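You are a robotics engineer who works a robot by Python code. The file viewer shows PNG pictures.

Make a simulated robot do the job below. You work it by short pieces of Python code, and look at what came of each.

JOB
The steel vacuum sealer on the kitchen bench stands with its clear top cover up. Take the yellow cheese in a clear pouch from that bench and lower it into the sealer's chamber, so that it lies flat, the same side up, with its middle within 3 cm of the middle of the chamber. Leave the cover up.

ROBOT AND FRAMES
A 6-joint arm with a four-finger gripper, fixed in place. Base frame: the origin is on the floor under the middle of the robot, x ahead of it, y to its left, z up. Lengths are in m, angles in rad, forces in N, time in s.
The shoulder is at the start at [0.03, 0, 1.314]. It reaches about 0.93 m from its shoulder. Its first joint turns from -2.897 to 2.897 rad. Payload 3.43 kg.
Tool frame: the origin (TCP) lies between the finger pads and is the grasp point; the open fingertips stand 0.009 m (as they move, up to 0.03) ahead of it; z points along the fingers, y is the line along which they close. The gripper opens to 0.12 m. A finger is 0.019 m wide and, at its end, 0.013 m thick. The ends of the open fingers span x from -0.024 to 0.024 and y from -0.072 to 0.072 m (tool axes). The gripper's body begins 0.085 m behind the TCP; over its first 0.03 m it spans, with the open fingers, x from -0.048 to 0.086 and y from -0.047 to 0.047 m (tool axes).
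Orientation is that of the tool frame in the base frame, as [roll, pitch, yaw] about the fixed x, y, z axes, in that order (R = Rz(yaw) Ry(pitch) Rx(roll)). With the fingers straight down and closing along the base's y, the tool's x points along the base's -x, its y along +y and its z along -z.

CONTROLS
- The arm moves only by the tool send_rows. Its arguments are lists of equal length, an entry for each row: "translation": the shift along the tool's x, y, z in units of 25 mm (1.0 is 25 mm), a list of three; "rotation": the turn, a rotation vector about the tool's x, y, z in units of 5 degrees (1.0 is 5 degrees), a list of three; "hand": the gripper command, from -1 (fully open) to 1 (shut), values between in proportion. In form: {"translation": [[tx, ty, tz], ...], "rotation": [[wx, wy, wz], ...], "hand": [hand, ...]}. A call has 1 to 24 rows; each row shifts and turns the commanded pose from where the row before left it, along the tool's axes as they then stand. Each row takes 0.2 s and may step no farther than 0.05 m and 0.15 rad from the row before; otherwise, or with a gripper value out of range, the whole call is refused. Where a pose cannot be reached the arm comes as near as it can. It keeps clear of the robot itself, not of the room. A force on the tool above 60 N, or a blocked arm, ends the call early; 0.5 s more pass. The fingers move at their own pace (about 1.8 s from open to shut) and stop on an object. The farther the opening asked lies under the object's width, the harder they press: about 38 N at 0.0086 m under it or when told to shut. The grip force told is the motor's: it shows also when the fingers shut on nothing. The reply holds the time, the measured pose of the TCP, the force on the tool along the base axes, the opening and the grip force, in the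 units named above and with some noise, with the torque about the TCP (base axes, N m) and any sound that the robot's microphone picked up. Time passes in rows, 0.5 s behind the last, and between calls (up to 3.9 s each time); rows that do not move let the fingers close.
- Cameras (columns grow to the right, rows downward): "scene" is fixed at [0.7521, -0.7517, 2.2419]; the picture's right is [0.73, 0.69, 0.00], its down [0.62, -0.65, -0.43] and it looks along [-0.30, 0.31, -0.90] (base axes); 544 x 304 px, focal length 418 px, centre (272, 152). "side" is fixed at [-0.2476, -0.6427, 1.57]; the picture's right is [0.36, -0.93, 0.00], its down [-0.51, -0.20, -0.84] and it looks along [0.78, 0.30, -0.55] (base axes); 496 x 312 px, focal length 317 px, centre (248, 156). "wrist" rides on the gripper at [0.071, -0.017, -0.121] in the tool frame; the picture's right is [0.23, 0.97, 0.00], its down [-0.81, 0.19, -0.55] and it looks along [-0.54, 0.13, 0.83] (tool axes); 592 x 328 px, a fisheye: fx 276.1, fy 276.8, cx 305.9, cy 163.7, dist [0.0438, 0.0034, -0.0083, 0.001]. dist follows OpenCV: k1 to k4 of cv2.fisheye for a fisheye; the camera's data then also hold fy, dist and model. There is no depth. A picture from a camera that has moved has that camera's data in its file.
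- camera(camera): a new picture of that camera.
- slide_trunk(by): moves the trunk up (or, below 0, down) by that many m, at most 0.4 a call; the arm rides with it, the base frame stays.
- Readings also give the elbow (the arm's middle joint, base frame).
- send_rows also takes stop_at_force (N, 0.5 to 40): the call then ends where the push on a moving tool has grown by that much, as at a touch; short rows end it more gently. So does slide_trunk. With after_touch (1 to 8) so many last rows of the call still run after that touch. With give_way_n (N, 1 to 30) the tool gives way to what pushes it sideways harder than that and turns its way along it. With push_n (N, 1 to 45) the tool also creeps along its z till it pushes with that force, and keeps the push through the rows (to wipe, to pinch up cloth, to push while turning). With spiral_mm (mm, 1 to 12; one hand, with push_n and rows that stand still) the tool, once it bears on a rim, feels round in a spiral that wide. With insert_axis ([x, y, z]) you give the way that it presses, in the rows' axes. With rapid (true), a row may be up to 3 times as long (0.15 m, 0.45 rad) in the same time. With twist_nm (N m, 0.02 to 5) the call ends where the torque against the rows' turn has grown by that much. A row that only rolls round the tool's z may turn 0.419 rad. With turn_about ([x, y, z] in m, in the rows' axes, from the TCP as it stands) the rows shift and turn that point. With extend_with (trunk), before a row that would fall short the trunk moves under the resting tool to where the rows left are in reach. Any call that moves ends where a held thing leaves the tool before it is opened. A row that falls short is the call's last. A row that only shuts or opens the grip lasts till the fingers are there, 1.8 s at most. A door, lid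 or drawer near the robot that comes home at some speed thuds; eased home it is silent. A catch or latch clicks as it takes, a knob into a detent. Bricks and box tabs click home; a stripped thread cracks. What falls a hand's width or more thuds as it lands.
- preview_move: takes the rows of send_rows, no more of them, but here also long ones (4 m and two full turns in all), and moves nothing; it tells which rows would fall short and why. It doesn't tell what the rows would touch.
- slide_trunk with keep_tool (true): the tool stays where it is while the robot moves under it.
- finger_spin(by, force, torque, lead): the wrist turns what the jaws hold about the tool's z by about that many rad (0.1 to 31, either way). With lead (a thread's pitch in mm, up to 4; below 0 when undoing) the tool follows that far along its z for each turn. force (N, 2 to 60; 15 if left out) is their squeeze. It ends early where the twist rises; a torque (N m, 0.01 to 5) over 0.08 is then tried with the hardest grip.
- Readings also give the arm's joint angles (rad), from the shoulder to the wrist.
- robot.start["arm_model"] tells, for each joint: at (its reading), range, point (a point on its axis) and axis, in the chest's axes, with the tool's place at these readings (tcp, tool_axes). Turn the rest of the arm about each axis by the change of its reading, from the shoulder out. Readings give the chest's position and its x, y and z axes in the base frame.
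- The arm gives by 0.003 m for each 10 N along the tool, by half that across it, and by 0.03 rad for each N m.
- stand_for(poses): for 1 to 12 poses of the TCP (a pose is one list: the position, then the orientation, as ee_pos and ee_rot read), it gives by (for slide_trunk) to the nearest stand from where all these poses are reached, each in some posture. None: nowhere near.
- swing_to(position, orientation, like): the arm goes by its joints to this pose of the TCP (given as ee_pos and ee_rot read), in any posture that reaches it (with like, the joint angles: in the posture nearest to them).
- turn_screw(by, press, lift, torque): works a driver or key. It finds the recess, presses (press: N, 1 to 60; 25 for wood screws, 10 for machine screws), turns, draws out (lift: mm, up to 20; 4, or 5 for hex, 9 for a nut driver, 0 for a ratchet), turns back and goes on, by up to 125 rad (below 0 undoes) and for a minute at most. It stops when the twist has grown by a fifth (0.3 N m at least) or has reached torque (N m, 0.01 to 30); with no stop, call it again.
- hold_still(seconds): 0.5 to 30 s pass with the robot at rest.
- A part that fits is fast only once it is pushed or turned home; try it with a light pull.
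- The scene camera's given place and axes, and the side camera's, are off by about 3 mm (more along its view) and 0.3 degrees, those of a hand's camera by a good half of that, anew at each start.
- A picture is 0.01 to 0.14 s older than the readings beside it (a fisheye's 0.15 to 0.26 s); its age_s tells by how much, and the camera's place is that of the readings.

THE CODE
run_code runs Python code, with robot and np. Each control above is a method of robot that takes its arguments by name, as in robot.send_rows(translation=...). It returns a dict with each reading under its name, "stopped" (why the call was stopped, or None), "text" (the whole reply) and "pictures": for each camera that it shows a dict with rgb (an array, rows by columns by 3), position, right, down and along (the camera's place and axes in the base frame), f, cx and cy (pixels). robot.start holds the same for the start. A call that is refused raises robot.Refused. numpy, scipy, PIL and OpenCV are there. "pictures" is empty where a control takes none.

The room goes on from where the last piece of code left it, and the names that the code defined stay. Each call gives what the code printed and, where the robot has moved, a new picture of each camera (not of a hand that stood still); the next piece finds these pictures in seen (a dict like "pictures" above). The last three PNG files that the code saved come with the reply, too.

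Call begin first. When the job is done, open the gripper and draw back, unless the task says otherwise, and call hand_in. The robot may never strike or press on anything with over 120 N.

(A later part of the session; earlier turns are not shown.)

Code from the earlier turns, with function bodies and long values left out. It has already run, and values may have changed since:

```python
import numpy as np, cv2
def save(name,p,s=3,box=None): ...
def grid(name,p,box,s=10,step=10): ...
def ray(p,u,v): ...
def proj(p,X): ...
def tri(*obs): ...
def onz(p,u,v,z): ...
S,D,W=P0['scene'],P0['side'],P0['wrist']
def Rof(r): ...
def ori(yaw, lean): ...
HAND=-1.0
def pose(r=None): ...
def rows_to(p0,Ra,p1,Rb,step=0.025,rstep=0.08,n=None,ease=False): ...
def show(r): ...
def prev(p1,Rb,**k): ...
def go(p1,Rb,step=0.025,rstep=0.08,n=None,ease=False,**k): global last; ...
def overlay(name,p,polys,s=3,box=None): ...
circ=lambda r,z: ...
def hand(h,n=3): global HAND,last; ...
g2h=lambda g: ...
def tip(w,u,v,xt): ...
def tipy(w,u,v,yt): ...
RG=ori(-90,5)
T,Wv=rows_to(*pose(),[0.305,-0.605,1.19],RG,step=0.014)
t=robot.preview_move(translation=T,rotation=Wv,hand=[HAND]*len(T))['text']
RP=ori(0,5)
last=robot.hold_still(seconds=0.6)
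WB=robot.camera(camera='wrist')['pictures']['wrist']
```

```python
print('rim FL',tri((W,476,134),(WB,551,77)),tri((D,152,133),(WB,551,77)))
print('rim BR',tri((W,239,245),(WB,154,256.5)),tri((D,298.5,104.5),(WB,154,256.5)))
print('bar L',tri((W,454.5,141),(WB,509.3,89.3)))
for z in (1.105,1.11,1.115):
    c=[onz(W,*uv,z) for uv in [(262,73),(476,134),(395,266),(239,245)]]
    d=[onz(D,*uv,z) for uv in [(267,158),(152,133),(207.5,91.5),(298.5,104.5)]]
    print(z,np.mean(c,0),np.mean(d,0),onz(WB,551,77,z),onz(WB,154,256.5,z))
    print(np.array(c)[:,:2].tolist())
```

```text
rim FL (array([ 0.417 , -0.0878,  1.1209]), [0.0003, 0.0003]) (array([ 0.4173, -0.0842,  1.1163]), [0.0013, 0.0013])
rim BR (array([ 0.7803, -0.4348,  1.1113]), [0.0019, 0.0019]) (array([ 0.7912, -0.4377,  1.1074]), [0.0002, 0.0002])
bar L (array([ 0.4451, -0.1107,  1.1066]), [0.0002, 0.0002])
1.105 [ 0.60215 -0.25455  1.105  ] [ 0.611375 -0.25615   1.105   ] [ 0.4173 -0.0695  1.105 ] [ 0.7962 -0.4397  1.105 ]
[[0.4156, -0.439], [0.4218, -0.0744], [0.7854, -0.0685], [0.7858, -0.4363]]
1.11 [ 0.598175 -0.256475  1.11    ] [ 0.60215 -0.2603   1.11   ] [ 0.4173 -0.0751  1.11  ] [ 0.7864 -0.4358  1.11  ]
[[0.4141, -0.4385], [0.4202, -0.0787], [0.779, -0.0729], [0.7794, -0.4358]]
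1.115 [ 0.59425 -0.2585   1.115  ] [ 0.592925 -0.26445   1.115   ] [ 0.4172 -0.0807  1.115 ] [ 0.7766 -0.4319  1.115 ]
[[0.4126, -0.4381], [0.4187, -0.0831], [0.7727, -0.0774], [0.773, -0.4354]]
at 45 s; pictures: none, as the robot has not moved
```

```python
prev([0.598,-0.261,1.09],RP,step=0.01)
go([0.555,-0.263,1.152],RP,step=0.008,stop_at_force=5)
if not last['stopped']:
    go([0.598,-0.261,1.128],RP,step=0.005,stop_at_force=4)
last=robot.hold_still(seconds=0.8); show(last)
save('a.png',robot.camera(camera='scene')['pictures']['scene'],3)
save('b.png',robot.camera(camera='side')['pictures']['side'],3)
```

```text
14 every row is in reach
None | pos [ 0.5559 -0.2642  1.153 ] rot [-3.139  0.087 -3.141] F [0.0, -1.0, -2.8] M [-0.02, 0.0, 0.01] gap 0.0703 gf 12.2 q [0.48, 0.771, 0.0, 1.361, 0.047, 0.929, -0.51] trunk [-0.225, 0.215]
None | pos [ 0.5991 -0.259   1.1271] rot [ 3.138  0.092 -3.14 ] F [0.1, 0.3, -3.2] M [0.02, -0.02, 0.0] gap 0.0703 gf 11.5 q [0.445, 0.916, 0.0, 1.161, 0.051, 0.984, -0.473] trunk [-0.225, 0.215]
None | pos [ 0.599  -0.2589  1.1274] rot [ 3.138  0.092 -3.14 ] F [-0.3, 0.7, -2.9] M [0.03, 0.0, 0.0] gap 0.0703 gf 11.8 q [0.445, 0.915, 0.0, 1.162, 0.051, 0.983, -0.473] trunk [-0.225, 0.215]
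at 51 s; pictures: scene, wrist, side, a.png, b.png
```

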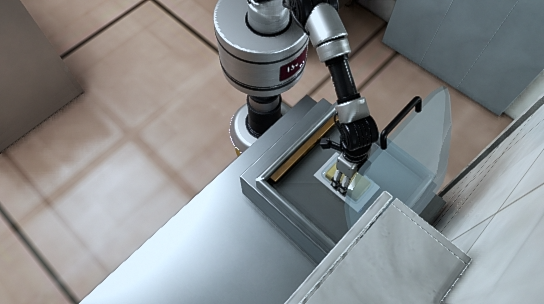

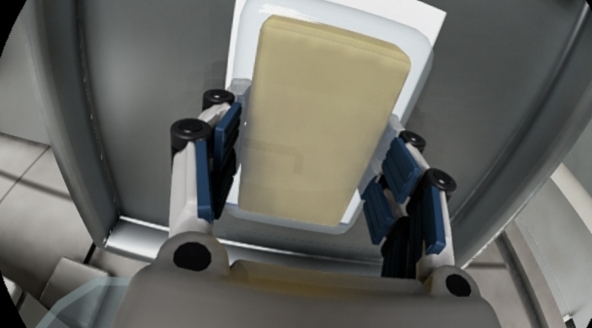

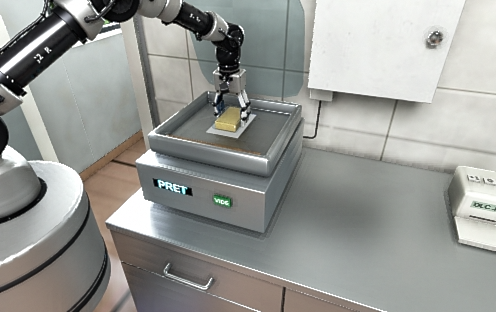

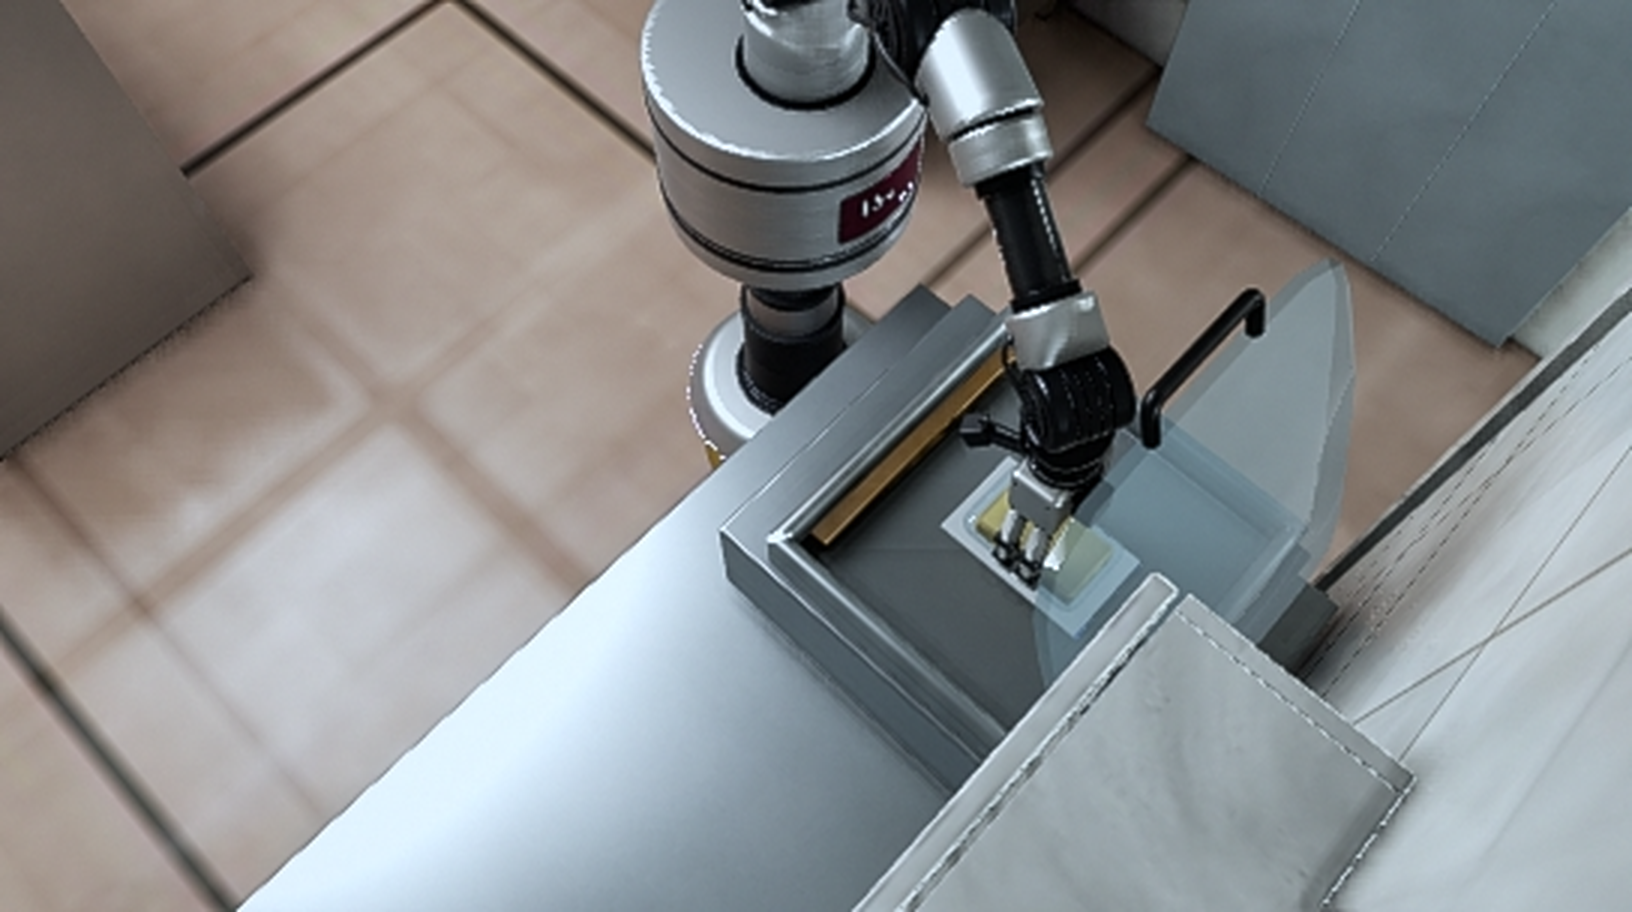

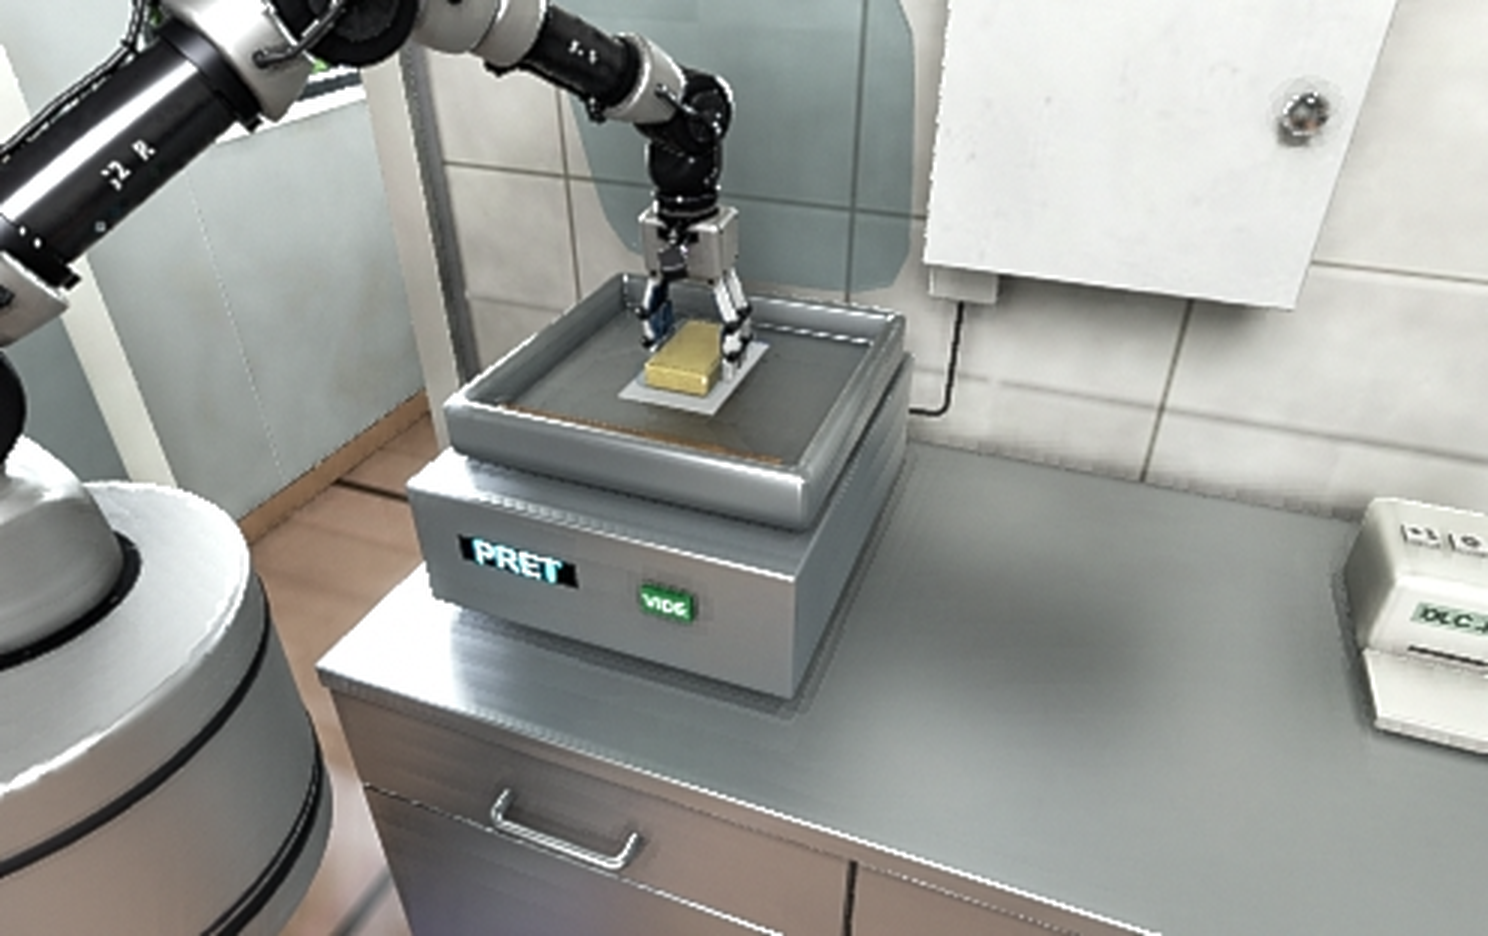

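```python
go([0.598,-0.261,1.085],RP,step=0.0018,stop_at_force=3)
last=robot.hold_still(seconds=0.8); show(last)
grid('b.png',robot.camera(camera='side')['pictures']['side'],(140,70,310,180),8)
```

```text
stopped in row 11: the force on the tool changed by as much as was asked; the commanded pose now lies on the row's line, as far along as the tool got | pos [ 0.5982 -0.2617  1.1116] rot [ 3.14   0.092 -3.14 ] F [-0.3, 0.2, -1.3] M [-0.05, 0.11, 0.0] gap 0.0703 gf 12.0 q [0.447, 0.939, 0.0, 1.171, 0.051, 0.953, -0.476] trunk [-0.226, 0.214]
clock: 53.8
ee_pos: [0.5982, -0.2617, 1.1116]
ee_rot: [3.14, 0.092, -3.14]
ft_force: [-0.3, 0.2, -1.3]
moment: [-0.05, 0.11, 0.0]
finger_gap: 0.0703
gripper_force: 12.0
joint angles: [0.447, 0.939, 0.0, 1.171, 0.051, 0.953, -0.476]
elbow: [0.3065, -0.1311, 1.4935]
joints allow a turn about the tool's z of: [3.491, -2.443]
trunk travel left (down, up): [-0.226, 0.214]
chest position: [-0.0005, 0.0011, 1.3141]
chest axes: [[1.0, 0.0, -0.0001], [0.0, 1.0, 0.0], [0.0001, 0.0, 1.0]]
stopped in row 11: the force on the tool changed by as much as was asked; the commanded pose now lies on the row's line, as far along as the tool got
None | pos [ 0.5984 -0.2618  1.1116] rot [ 3.14   0.092 -3.14 ] F [0.5, 0.5, -1.2] M [-0.04, -0.04, -0.01] gap 0.0703 gf 12.2 q [0.447, 0.939, 0.0, 1.169, 0.051, 0.953, -0.476] trunk [-0.226, 0.214]
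at 55 s; pictures: scene, wrist, side, b.png
```

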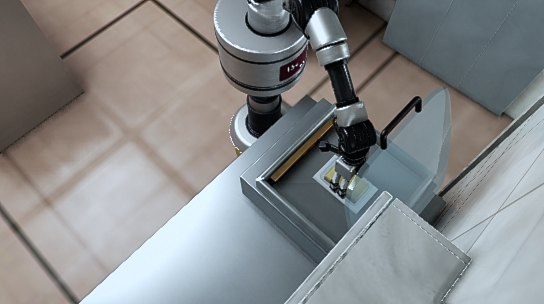

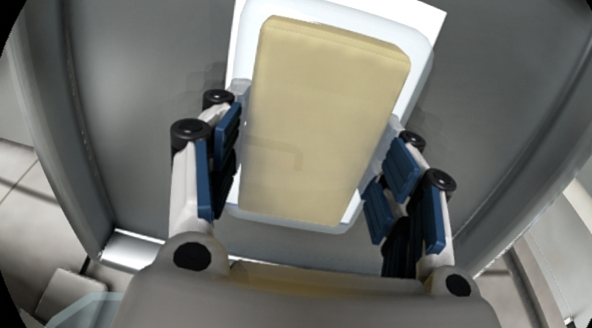

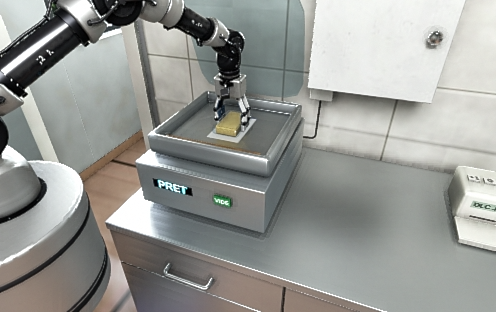

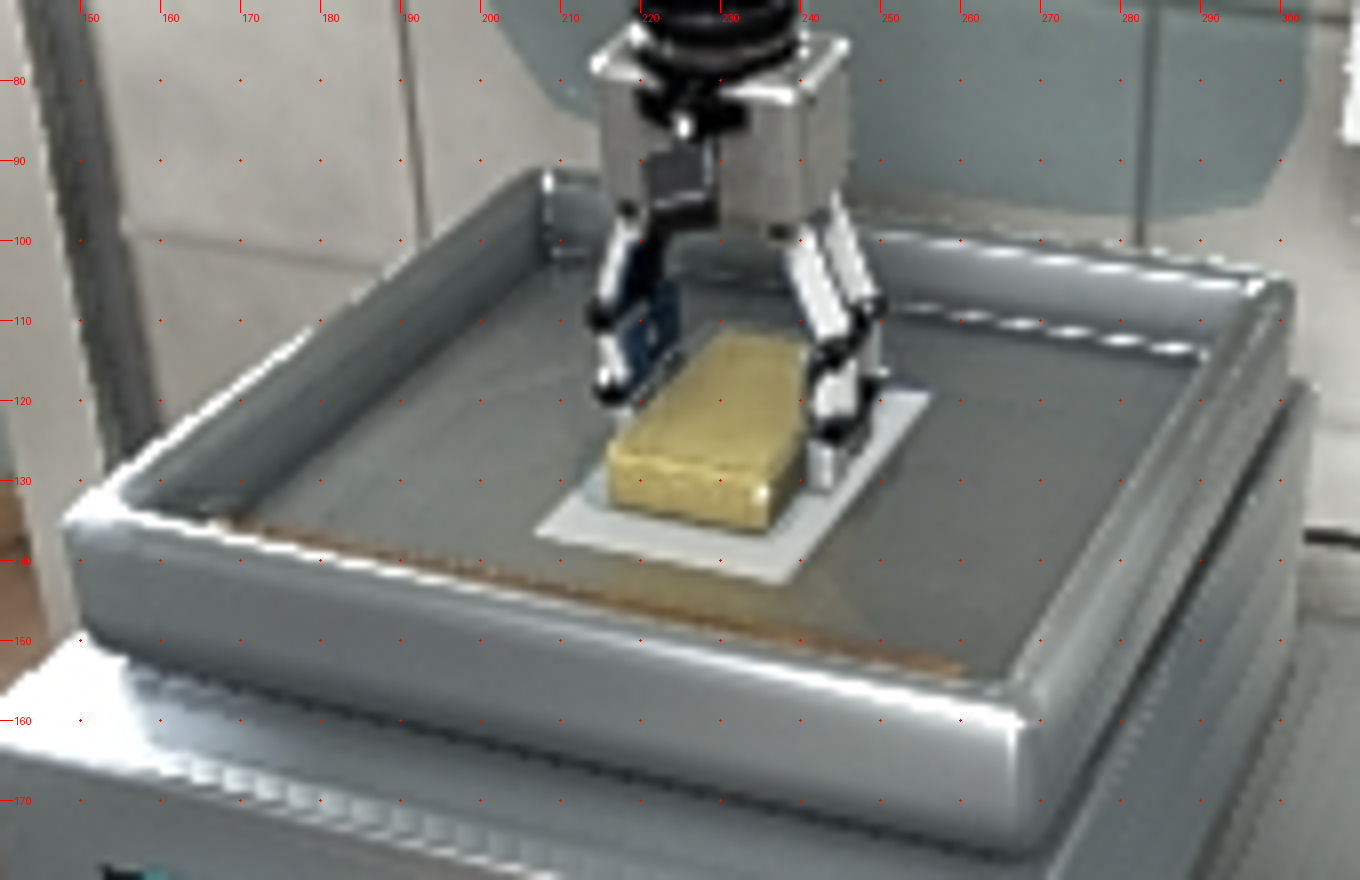

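```python
for i in range(4):
    d=RP.inv().apply([0,0,-0.001])/0.025
    robot.send_rows(translation=[d.tolist()],rotation=[[0,0,0]],hand=[HAND])
    last=robot.hold_still(seconds=0.8); show(last)
    if last['ft_force'][2]>0.3: break
```

```text
None | pos [ 0.5985 -0.2618  1.1115] rot [ 3.142  0.091 -3.141] F [0.4, -0.3, 0.6] M [-0.07, 0.13, 0.0] gap 0.0703 gf 12.4 q [0.447, 0.939, 0.0, 1.169, 0.049, 0.951, -0.475] trunk [-0.226, 0.214]
at 56 s; pictures: scene, wrist, side
```

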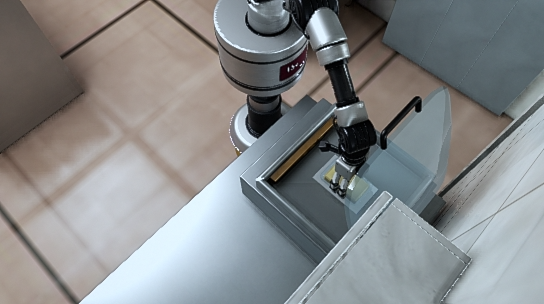

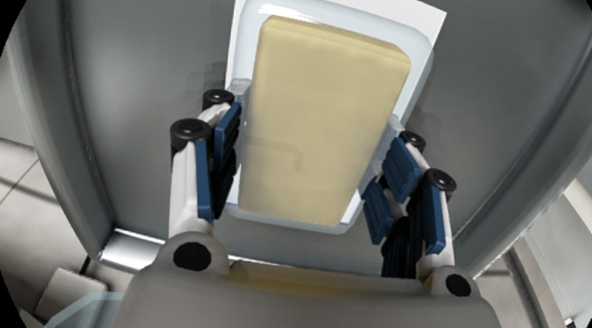

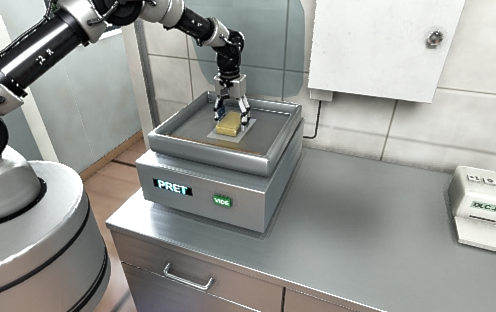

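```python
hand(g2h(0.076),3); hand(g2h(0.086),3); hand(-1,4)
WC=robot.camera(camera='wrist')['pictures']['wrist']
save('a.png',WC,3)
```

```text
None | pos [ 0.5976 -0.2614  1.1097] rot [ 3.136  0.086 -3.138] F [0.6, 1.0, 0.7] M [-0.03, -0.02, -0.01] gap 0.0769 gf 2.6 q [0.447, 0.944, 0.0, 1.162, 0.052, 0.962, -0.476] trunk [-0.226, 0.214]
None | pos [ 0.5976 -0.2614  1.1097] rot [ 3.136  0.086 -3.138] F [-0.4, 0.2, 0.8] M [0.01, -0.02, 0.0] gap 0.0854 gf 0.0 q [0.447, 0.942, 0.0, 1.164, 0.052, 0.962, -0.476] trunk [-0.226, 0.214]
None | pos [ 0.5976 -0.2615  1.1097] rot [ 3.136  0.086 -3.138] F [0.8, 0.4, -0.8] M [0.04, 0.0, 0.01] gap 0.1193 gf 0.1 q [0.447, 0.942, 0.0, 1.164, 0.052, 0.962, -0.476] trunk [-0.226, 0.214]
at 60 s; pictures: scene, wrist, side, a.png
```

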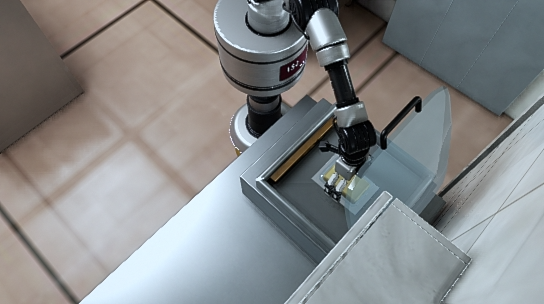

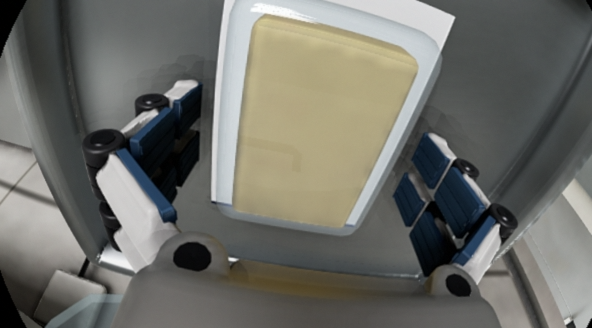

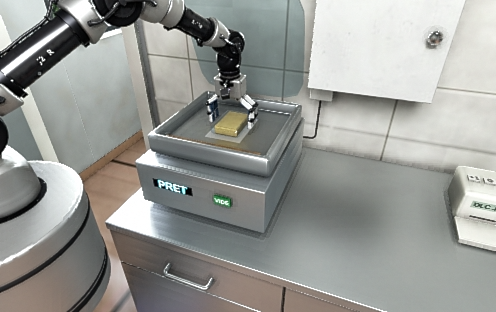

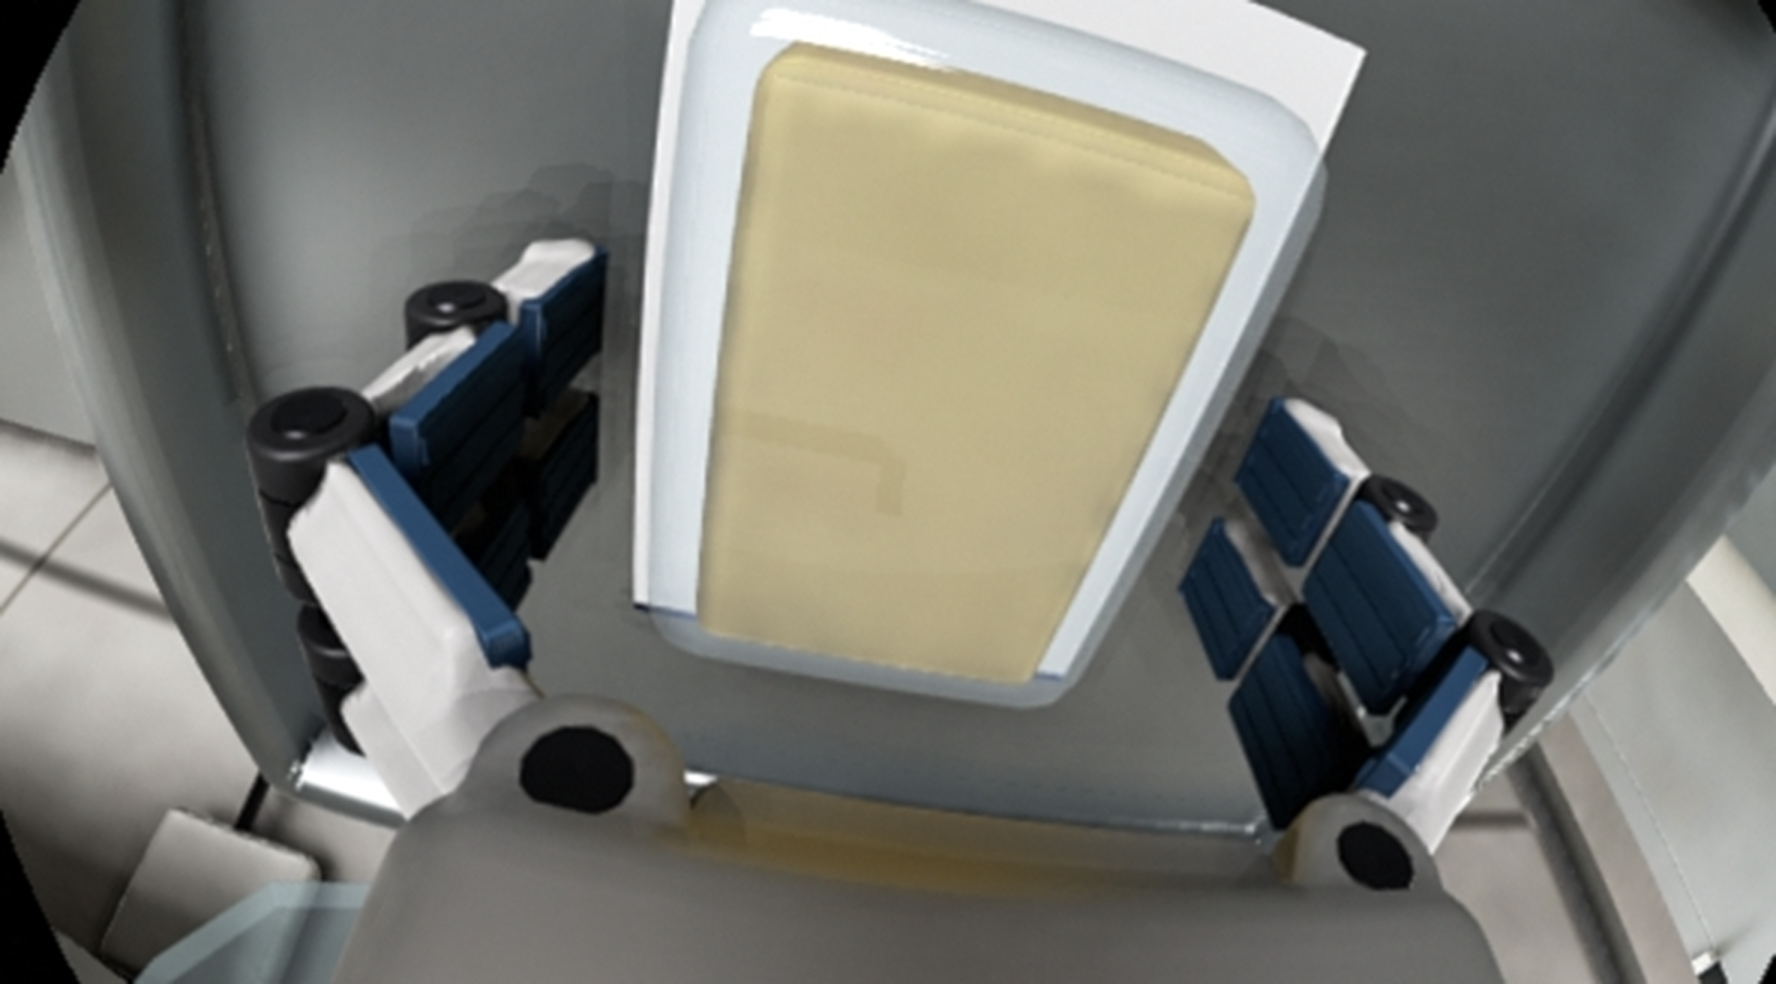

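```python
go([0.585,-0.2615,1.138],RP,step=0.005,stop_at_force=4)
if not last['stopped']:
    go([0.50,-0.262,1.19],RP,step=0.012,ease=True)
    go([0.41,-0.262,1.32],ori(0,0),step=0.015,ease=True)
last=robot.hold_still(seconds=1.0); show(last)
WF=robot.camera(camera='wrist')['pictures']['wrist']
SF=robot.camera(camera='scene')['pictures']['scene']
DF=robot.camera(camera='side')['pictures']['side']
grid('a.png',WF,(150,0,460,290),4)
grid('b.png',DF,(140,70,310,180),8)
save('c.png',SF,3)
```

```text
None | pos [ 0.5862 -0.2615  1.1368] rot [-3.135  0.088 -3.136] F [-0.4, 0.6, -0.1] M [-0.01, 0.0, 0.0] gap 0.1193 gf 0.0 q [0.45, 0.864, 0.0, 1.229, 0.038, 0.967, -0.473] trunk [-0.226, 0.214]
None | pos [ 0.4998 -0.2599  1.1923] rot [3.138 0.082 3.136] F [0.1, 0.5, -0.2] M [0.04, 0.04, 0.0] gap 0.1193 gf 0.1 q [0.525, 0.59, 0.0, 1.562, 0.056, 0.918, -0.55] trunk [-0.226, 0.214]
None | pos [ 0.4105 -0.2634  1.318 ] rot [ 3.14   0.005 -3.141] F [-0.6, -0.3, -0.2] M [-0.02, -0.02, 0.01] gap 0.1193 gf 0.0 q [0.607, 0.304, 0.0, 1.611, 0.003, 1.223, -0.609] trunk [-0.226, 0.214]
None | pos [ 0.4101 -0.2633  1.3185] rot [ 3.14   0.005 -3.141] F [0.1, 0.6, 0.0] M [0.01, -0.01, 0.0] gap 0.1193 gf 0.0 q [0.609, 0.304, 0.0, 1.609, 0.003, 1.225, -0.609] trunk [-0.226, 0.214]
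at 68 s; pictures: scene, wrist, side, a.png, b.png, c.png
```

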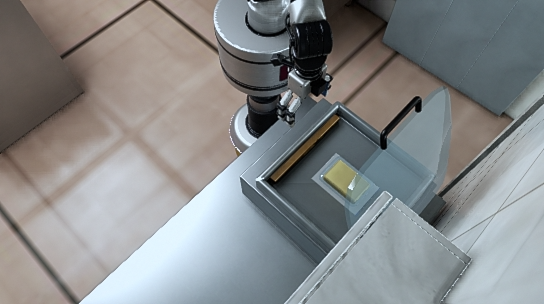

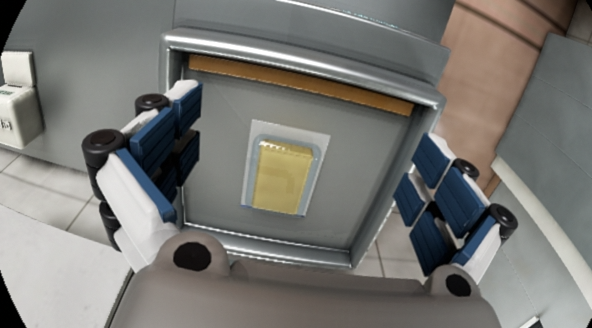

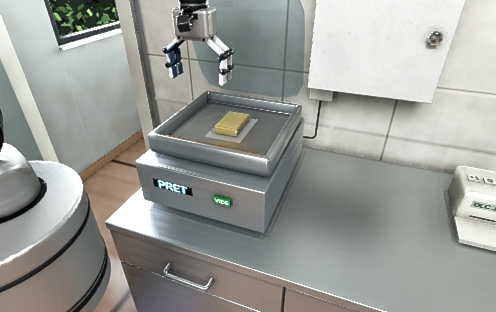

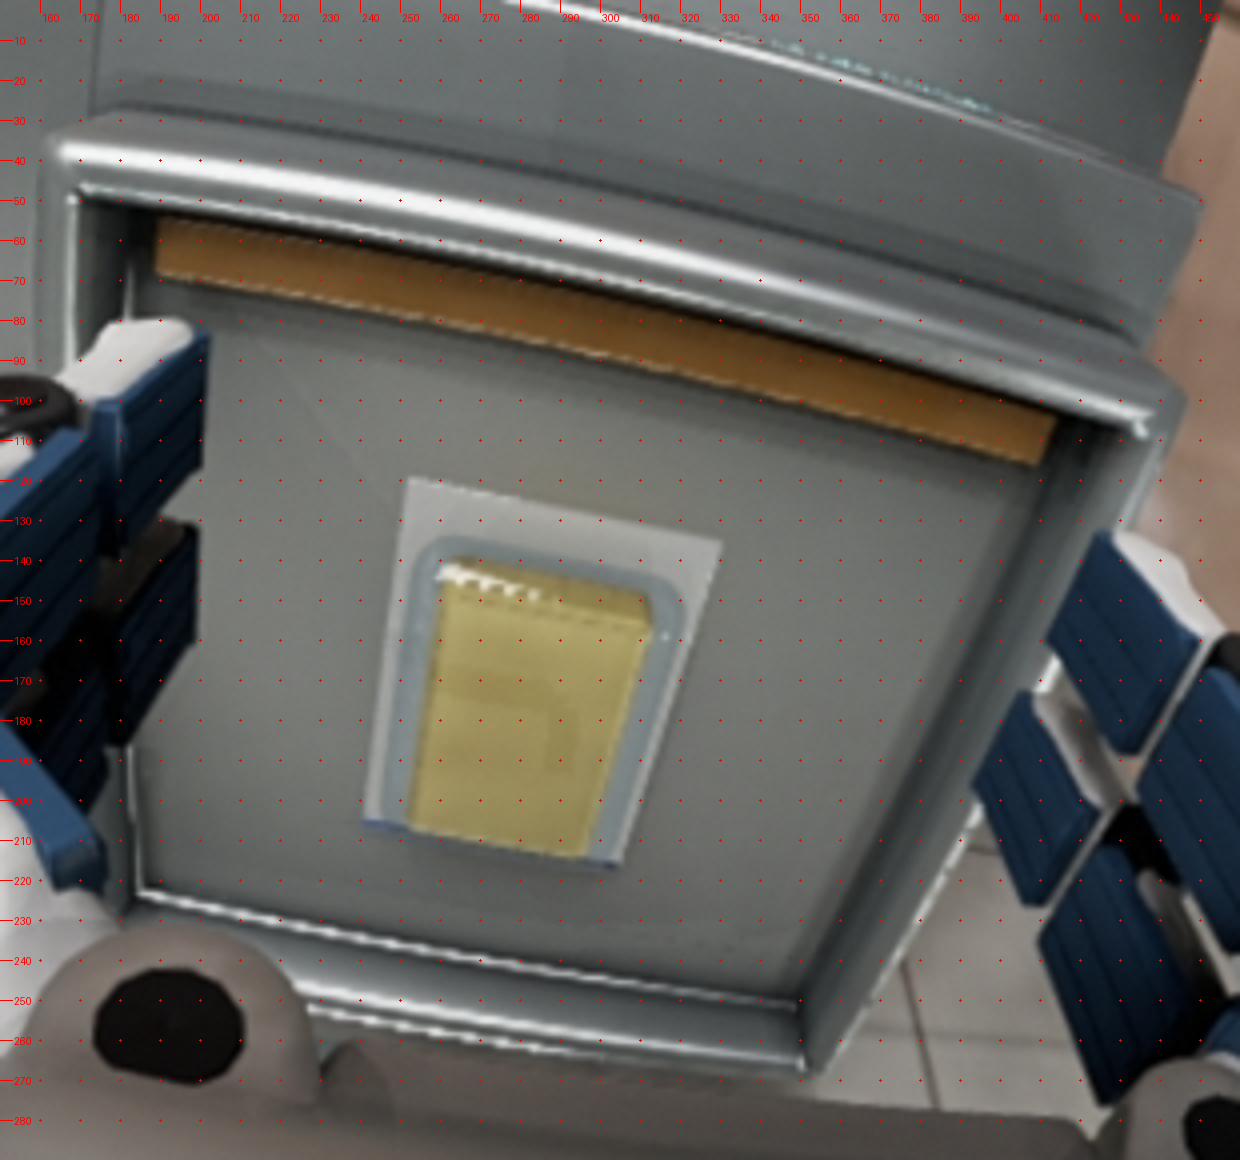

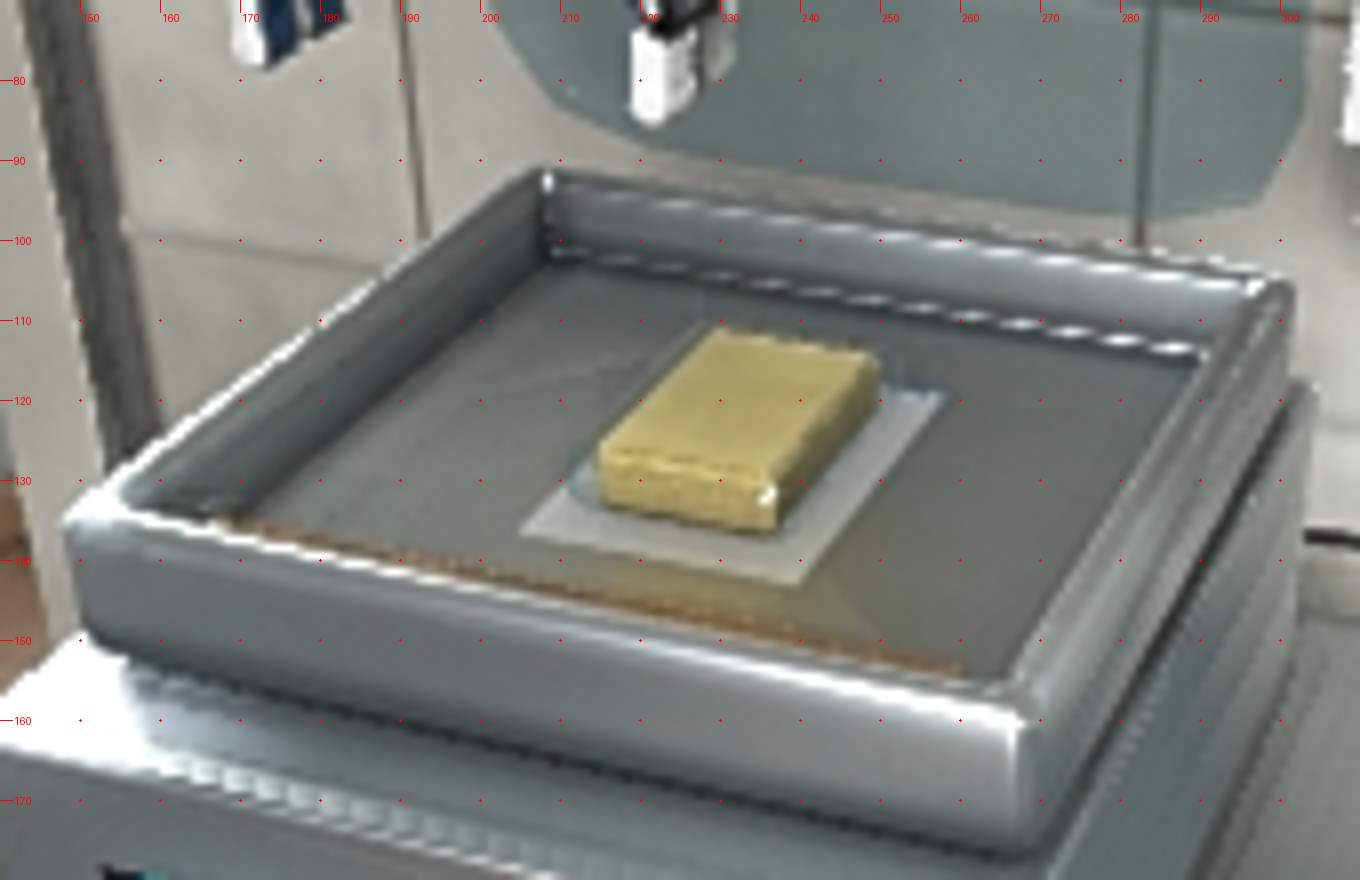

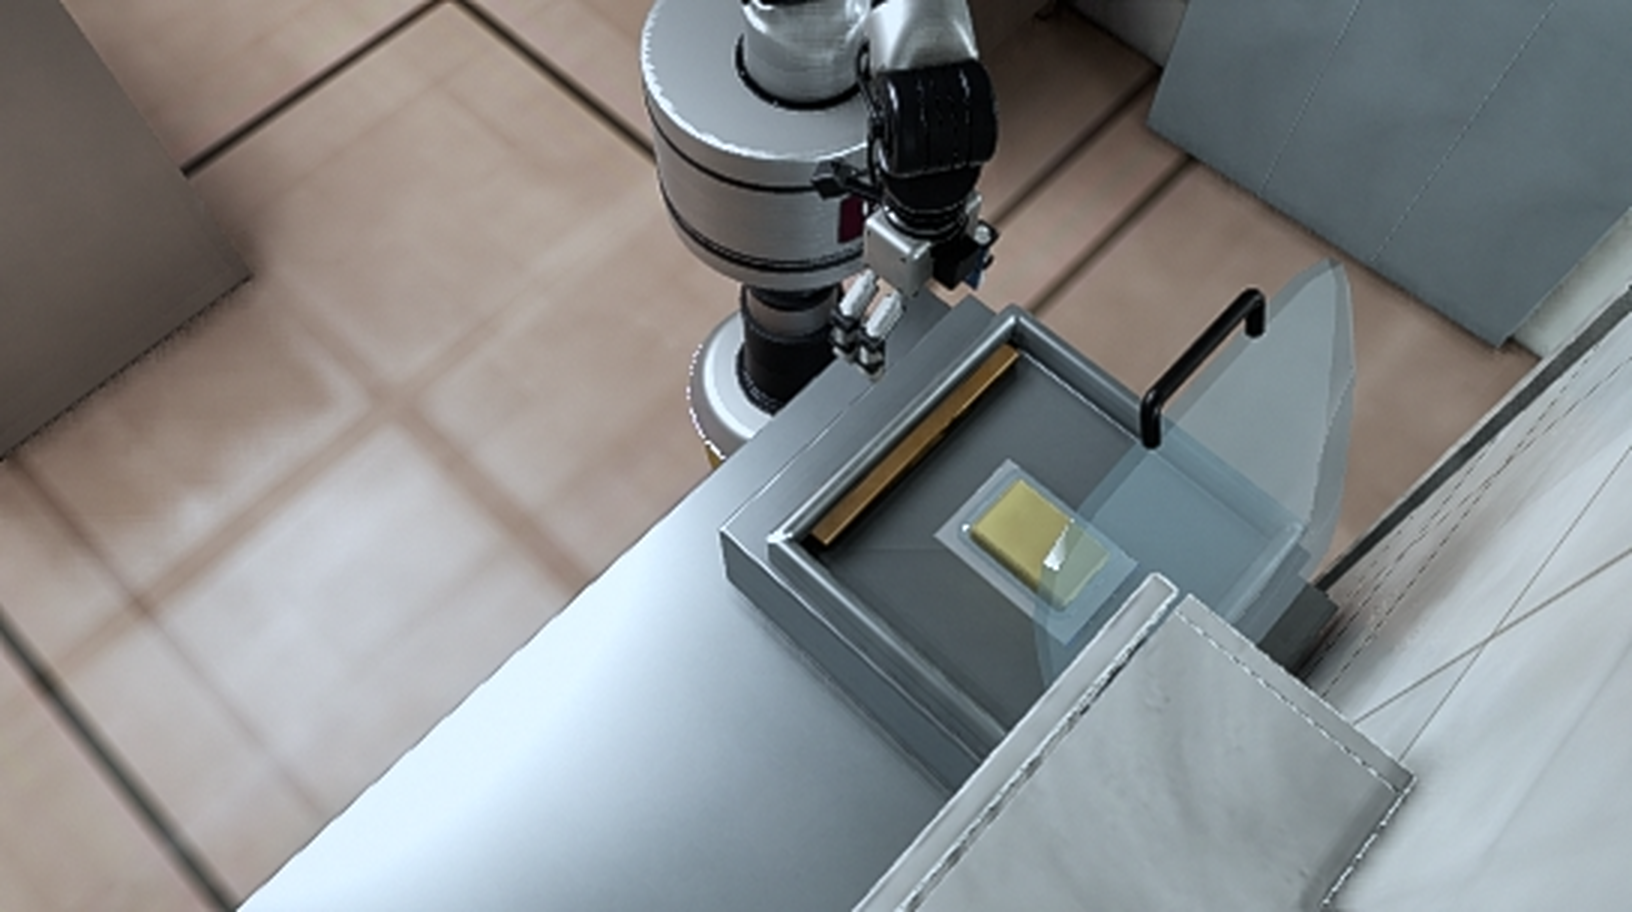

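```python
c=np.array([onz(WF,*uv,1.106) for uv in [(260,143),(313,155),(296.5,214.5),(252,207.5)]]);print('cheese',c.tolist(),c.mean(0))
f=np.array([onz(WF,*uv,1.083) for uv in [(252,119),(330.5,135.5),(305.5,216.5),(240.5,205.5)]]);print('pouch',f.tolist(),f.mean(0))
r=np.array([onz(WF,*uv,1.115) for uv in [(167,44),(437,107),(352,267)]]);print('rim',r.tolist(),(r[0]+r[2])/2)
d=np.array([onz(DF,*uv,1.115) for uv in [(267,158),(152,133),(207.5,91.5),(298.5,104.5)]]).mean(0)
e=np.array([onz(DF,*uv,1.106) for uv in [(214.7,126),(236.5,129.5),(249.5,114),(229,111)]]).mean(0)
print('side: rim',d,'cheese',e)
print('offset wrist',np.linalg.norm((c.mean(0)-(r[0]+r[2])/2)[:2]),'side',np.linalg.norm((d-e)[:2]))
```

```text
cheese [[0.5355, -0.2981, 1.106], [0.5377, -0.2212, 1.106], [0.6578, -0.2193, 1.106], [0.6603, -0.2945, 1.106]] [ 0.597825 -0.258275  1.106   ]
pouch [[0.5128, -0.3166, 1.083], [0.513, -0.2005, 1.083], [0.6811, -0.1983, 1.083], [0.6832, -0.3165, 1.083]] [ 0.597525 -0.257975  1.083   ]
rim [[0.4172, -0.4344, 1.115], [0.4195, -0.0796, 1.115], [0.7707, -0.0806, 1.115]] [ 0.59395 -0.2575   1.115  ]
side: rim [ 0.592925 -0.26445   1.115   ] cheese [ 0.59905 -0.26545  1.106  ]
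offset wrist 0.003951740123034365 side 0.006206095793653252
at 68 s; pictures: none, as the robot has not moved
```

Request:
hand_in()

```text
Handed in.
```

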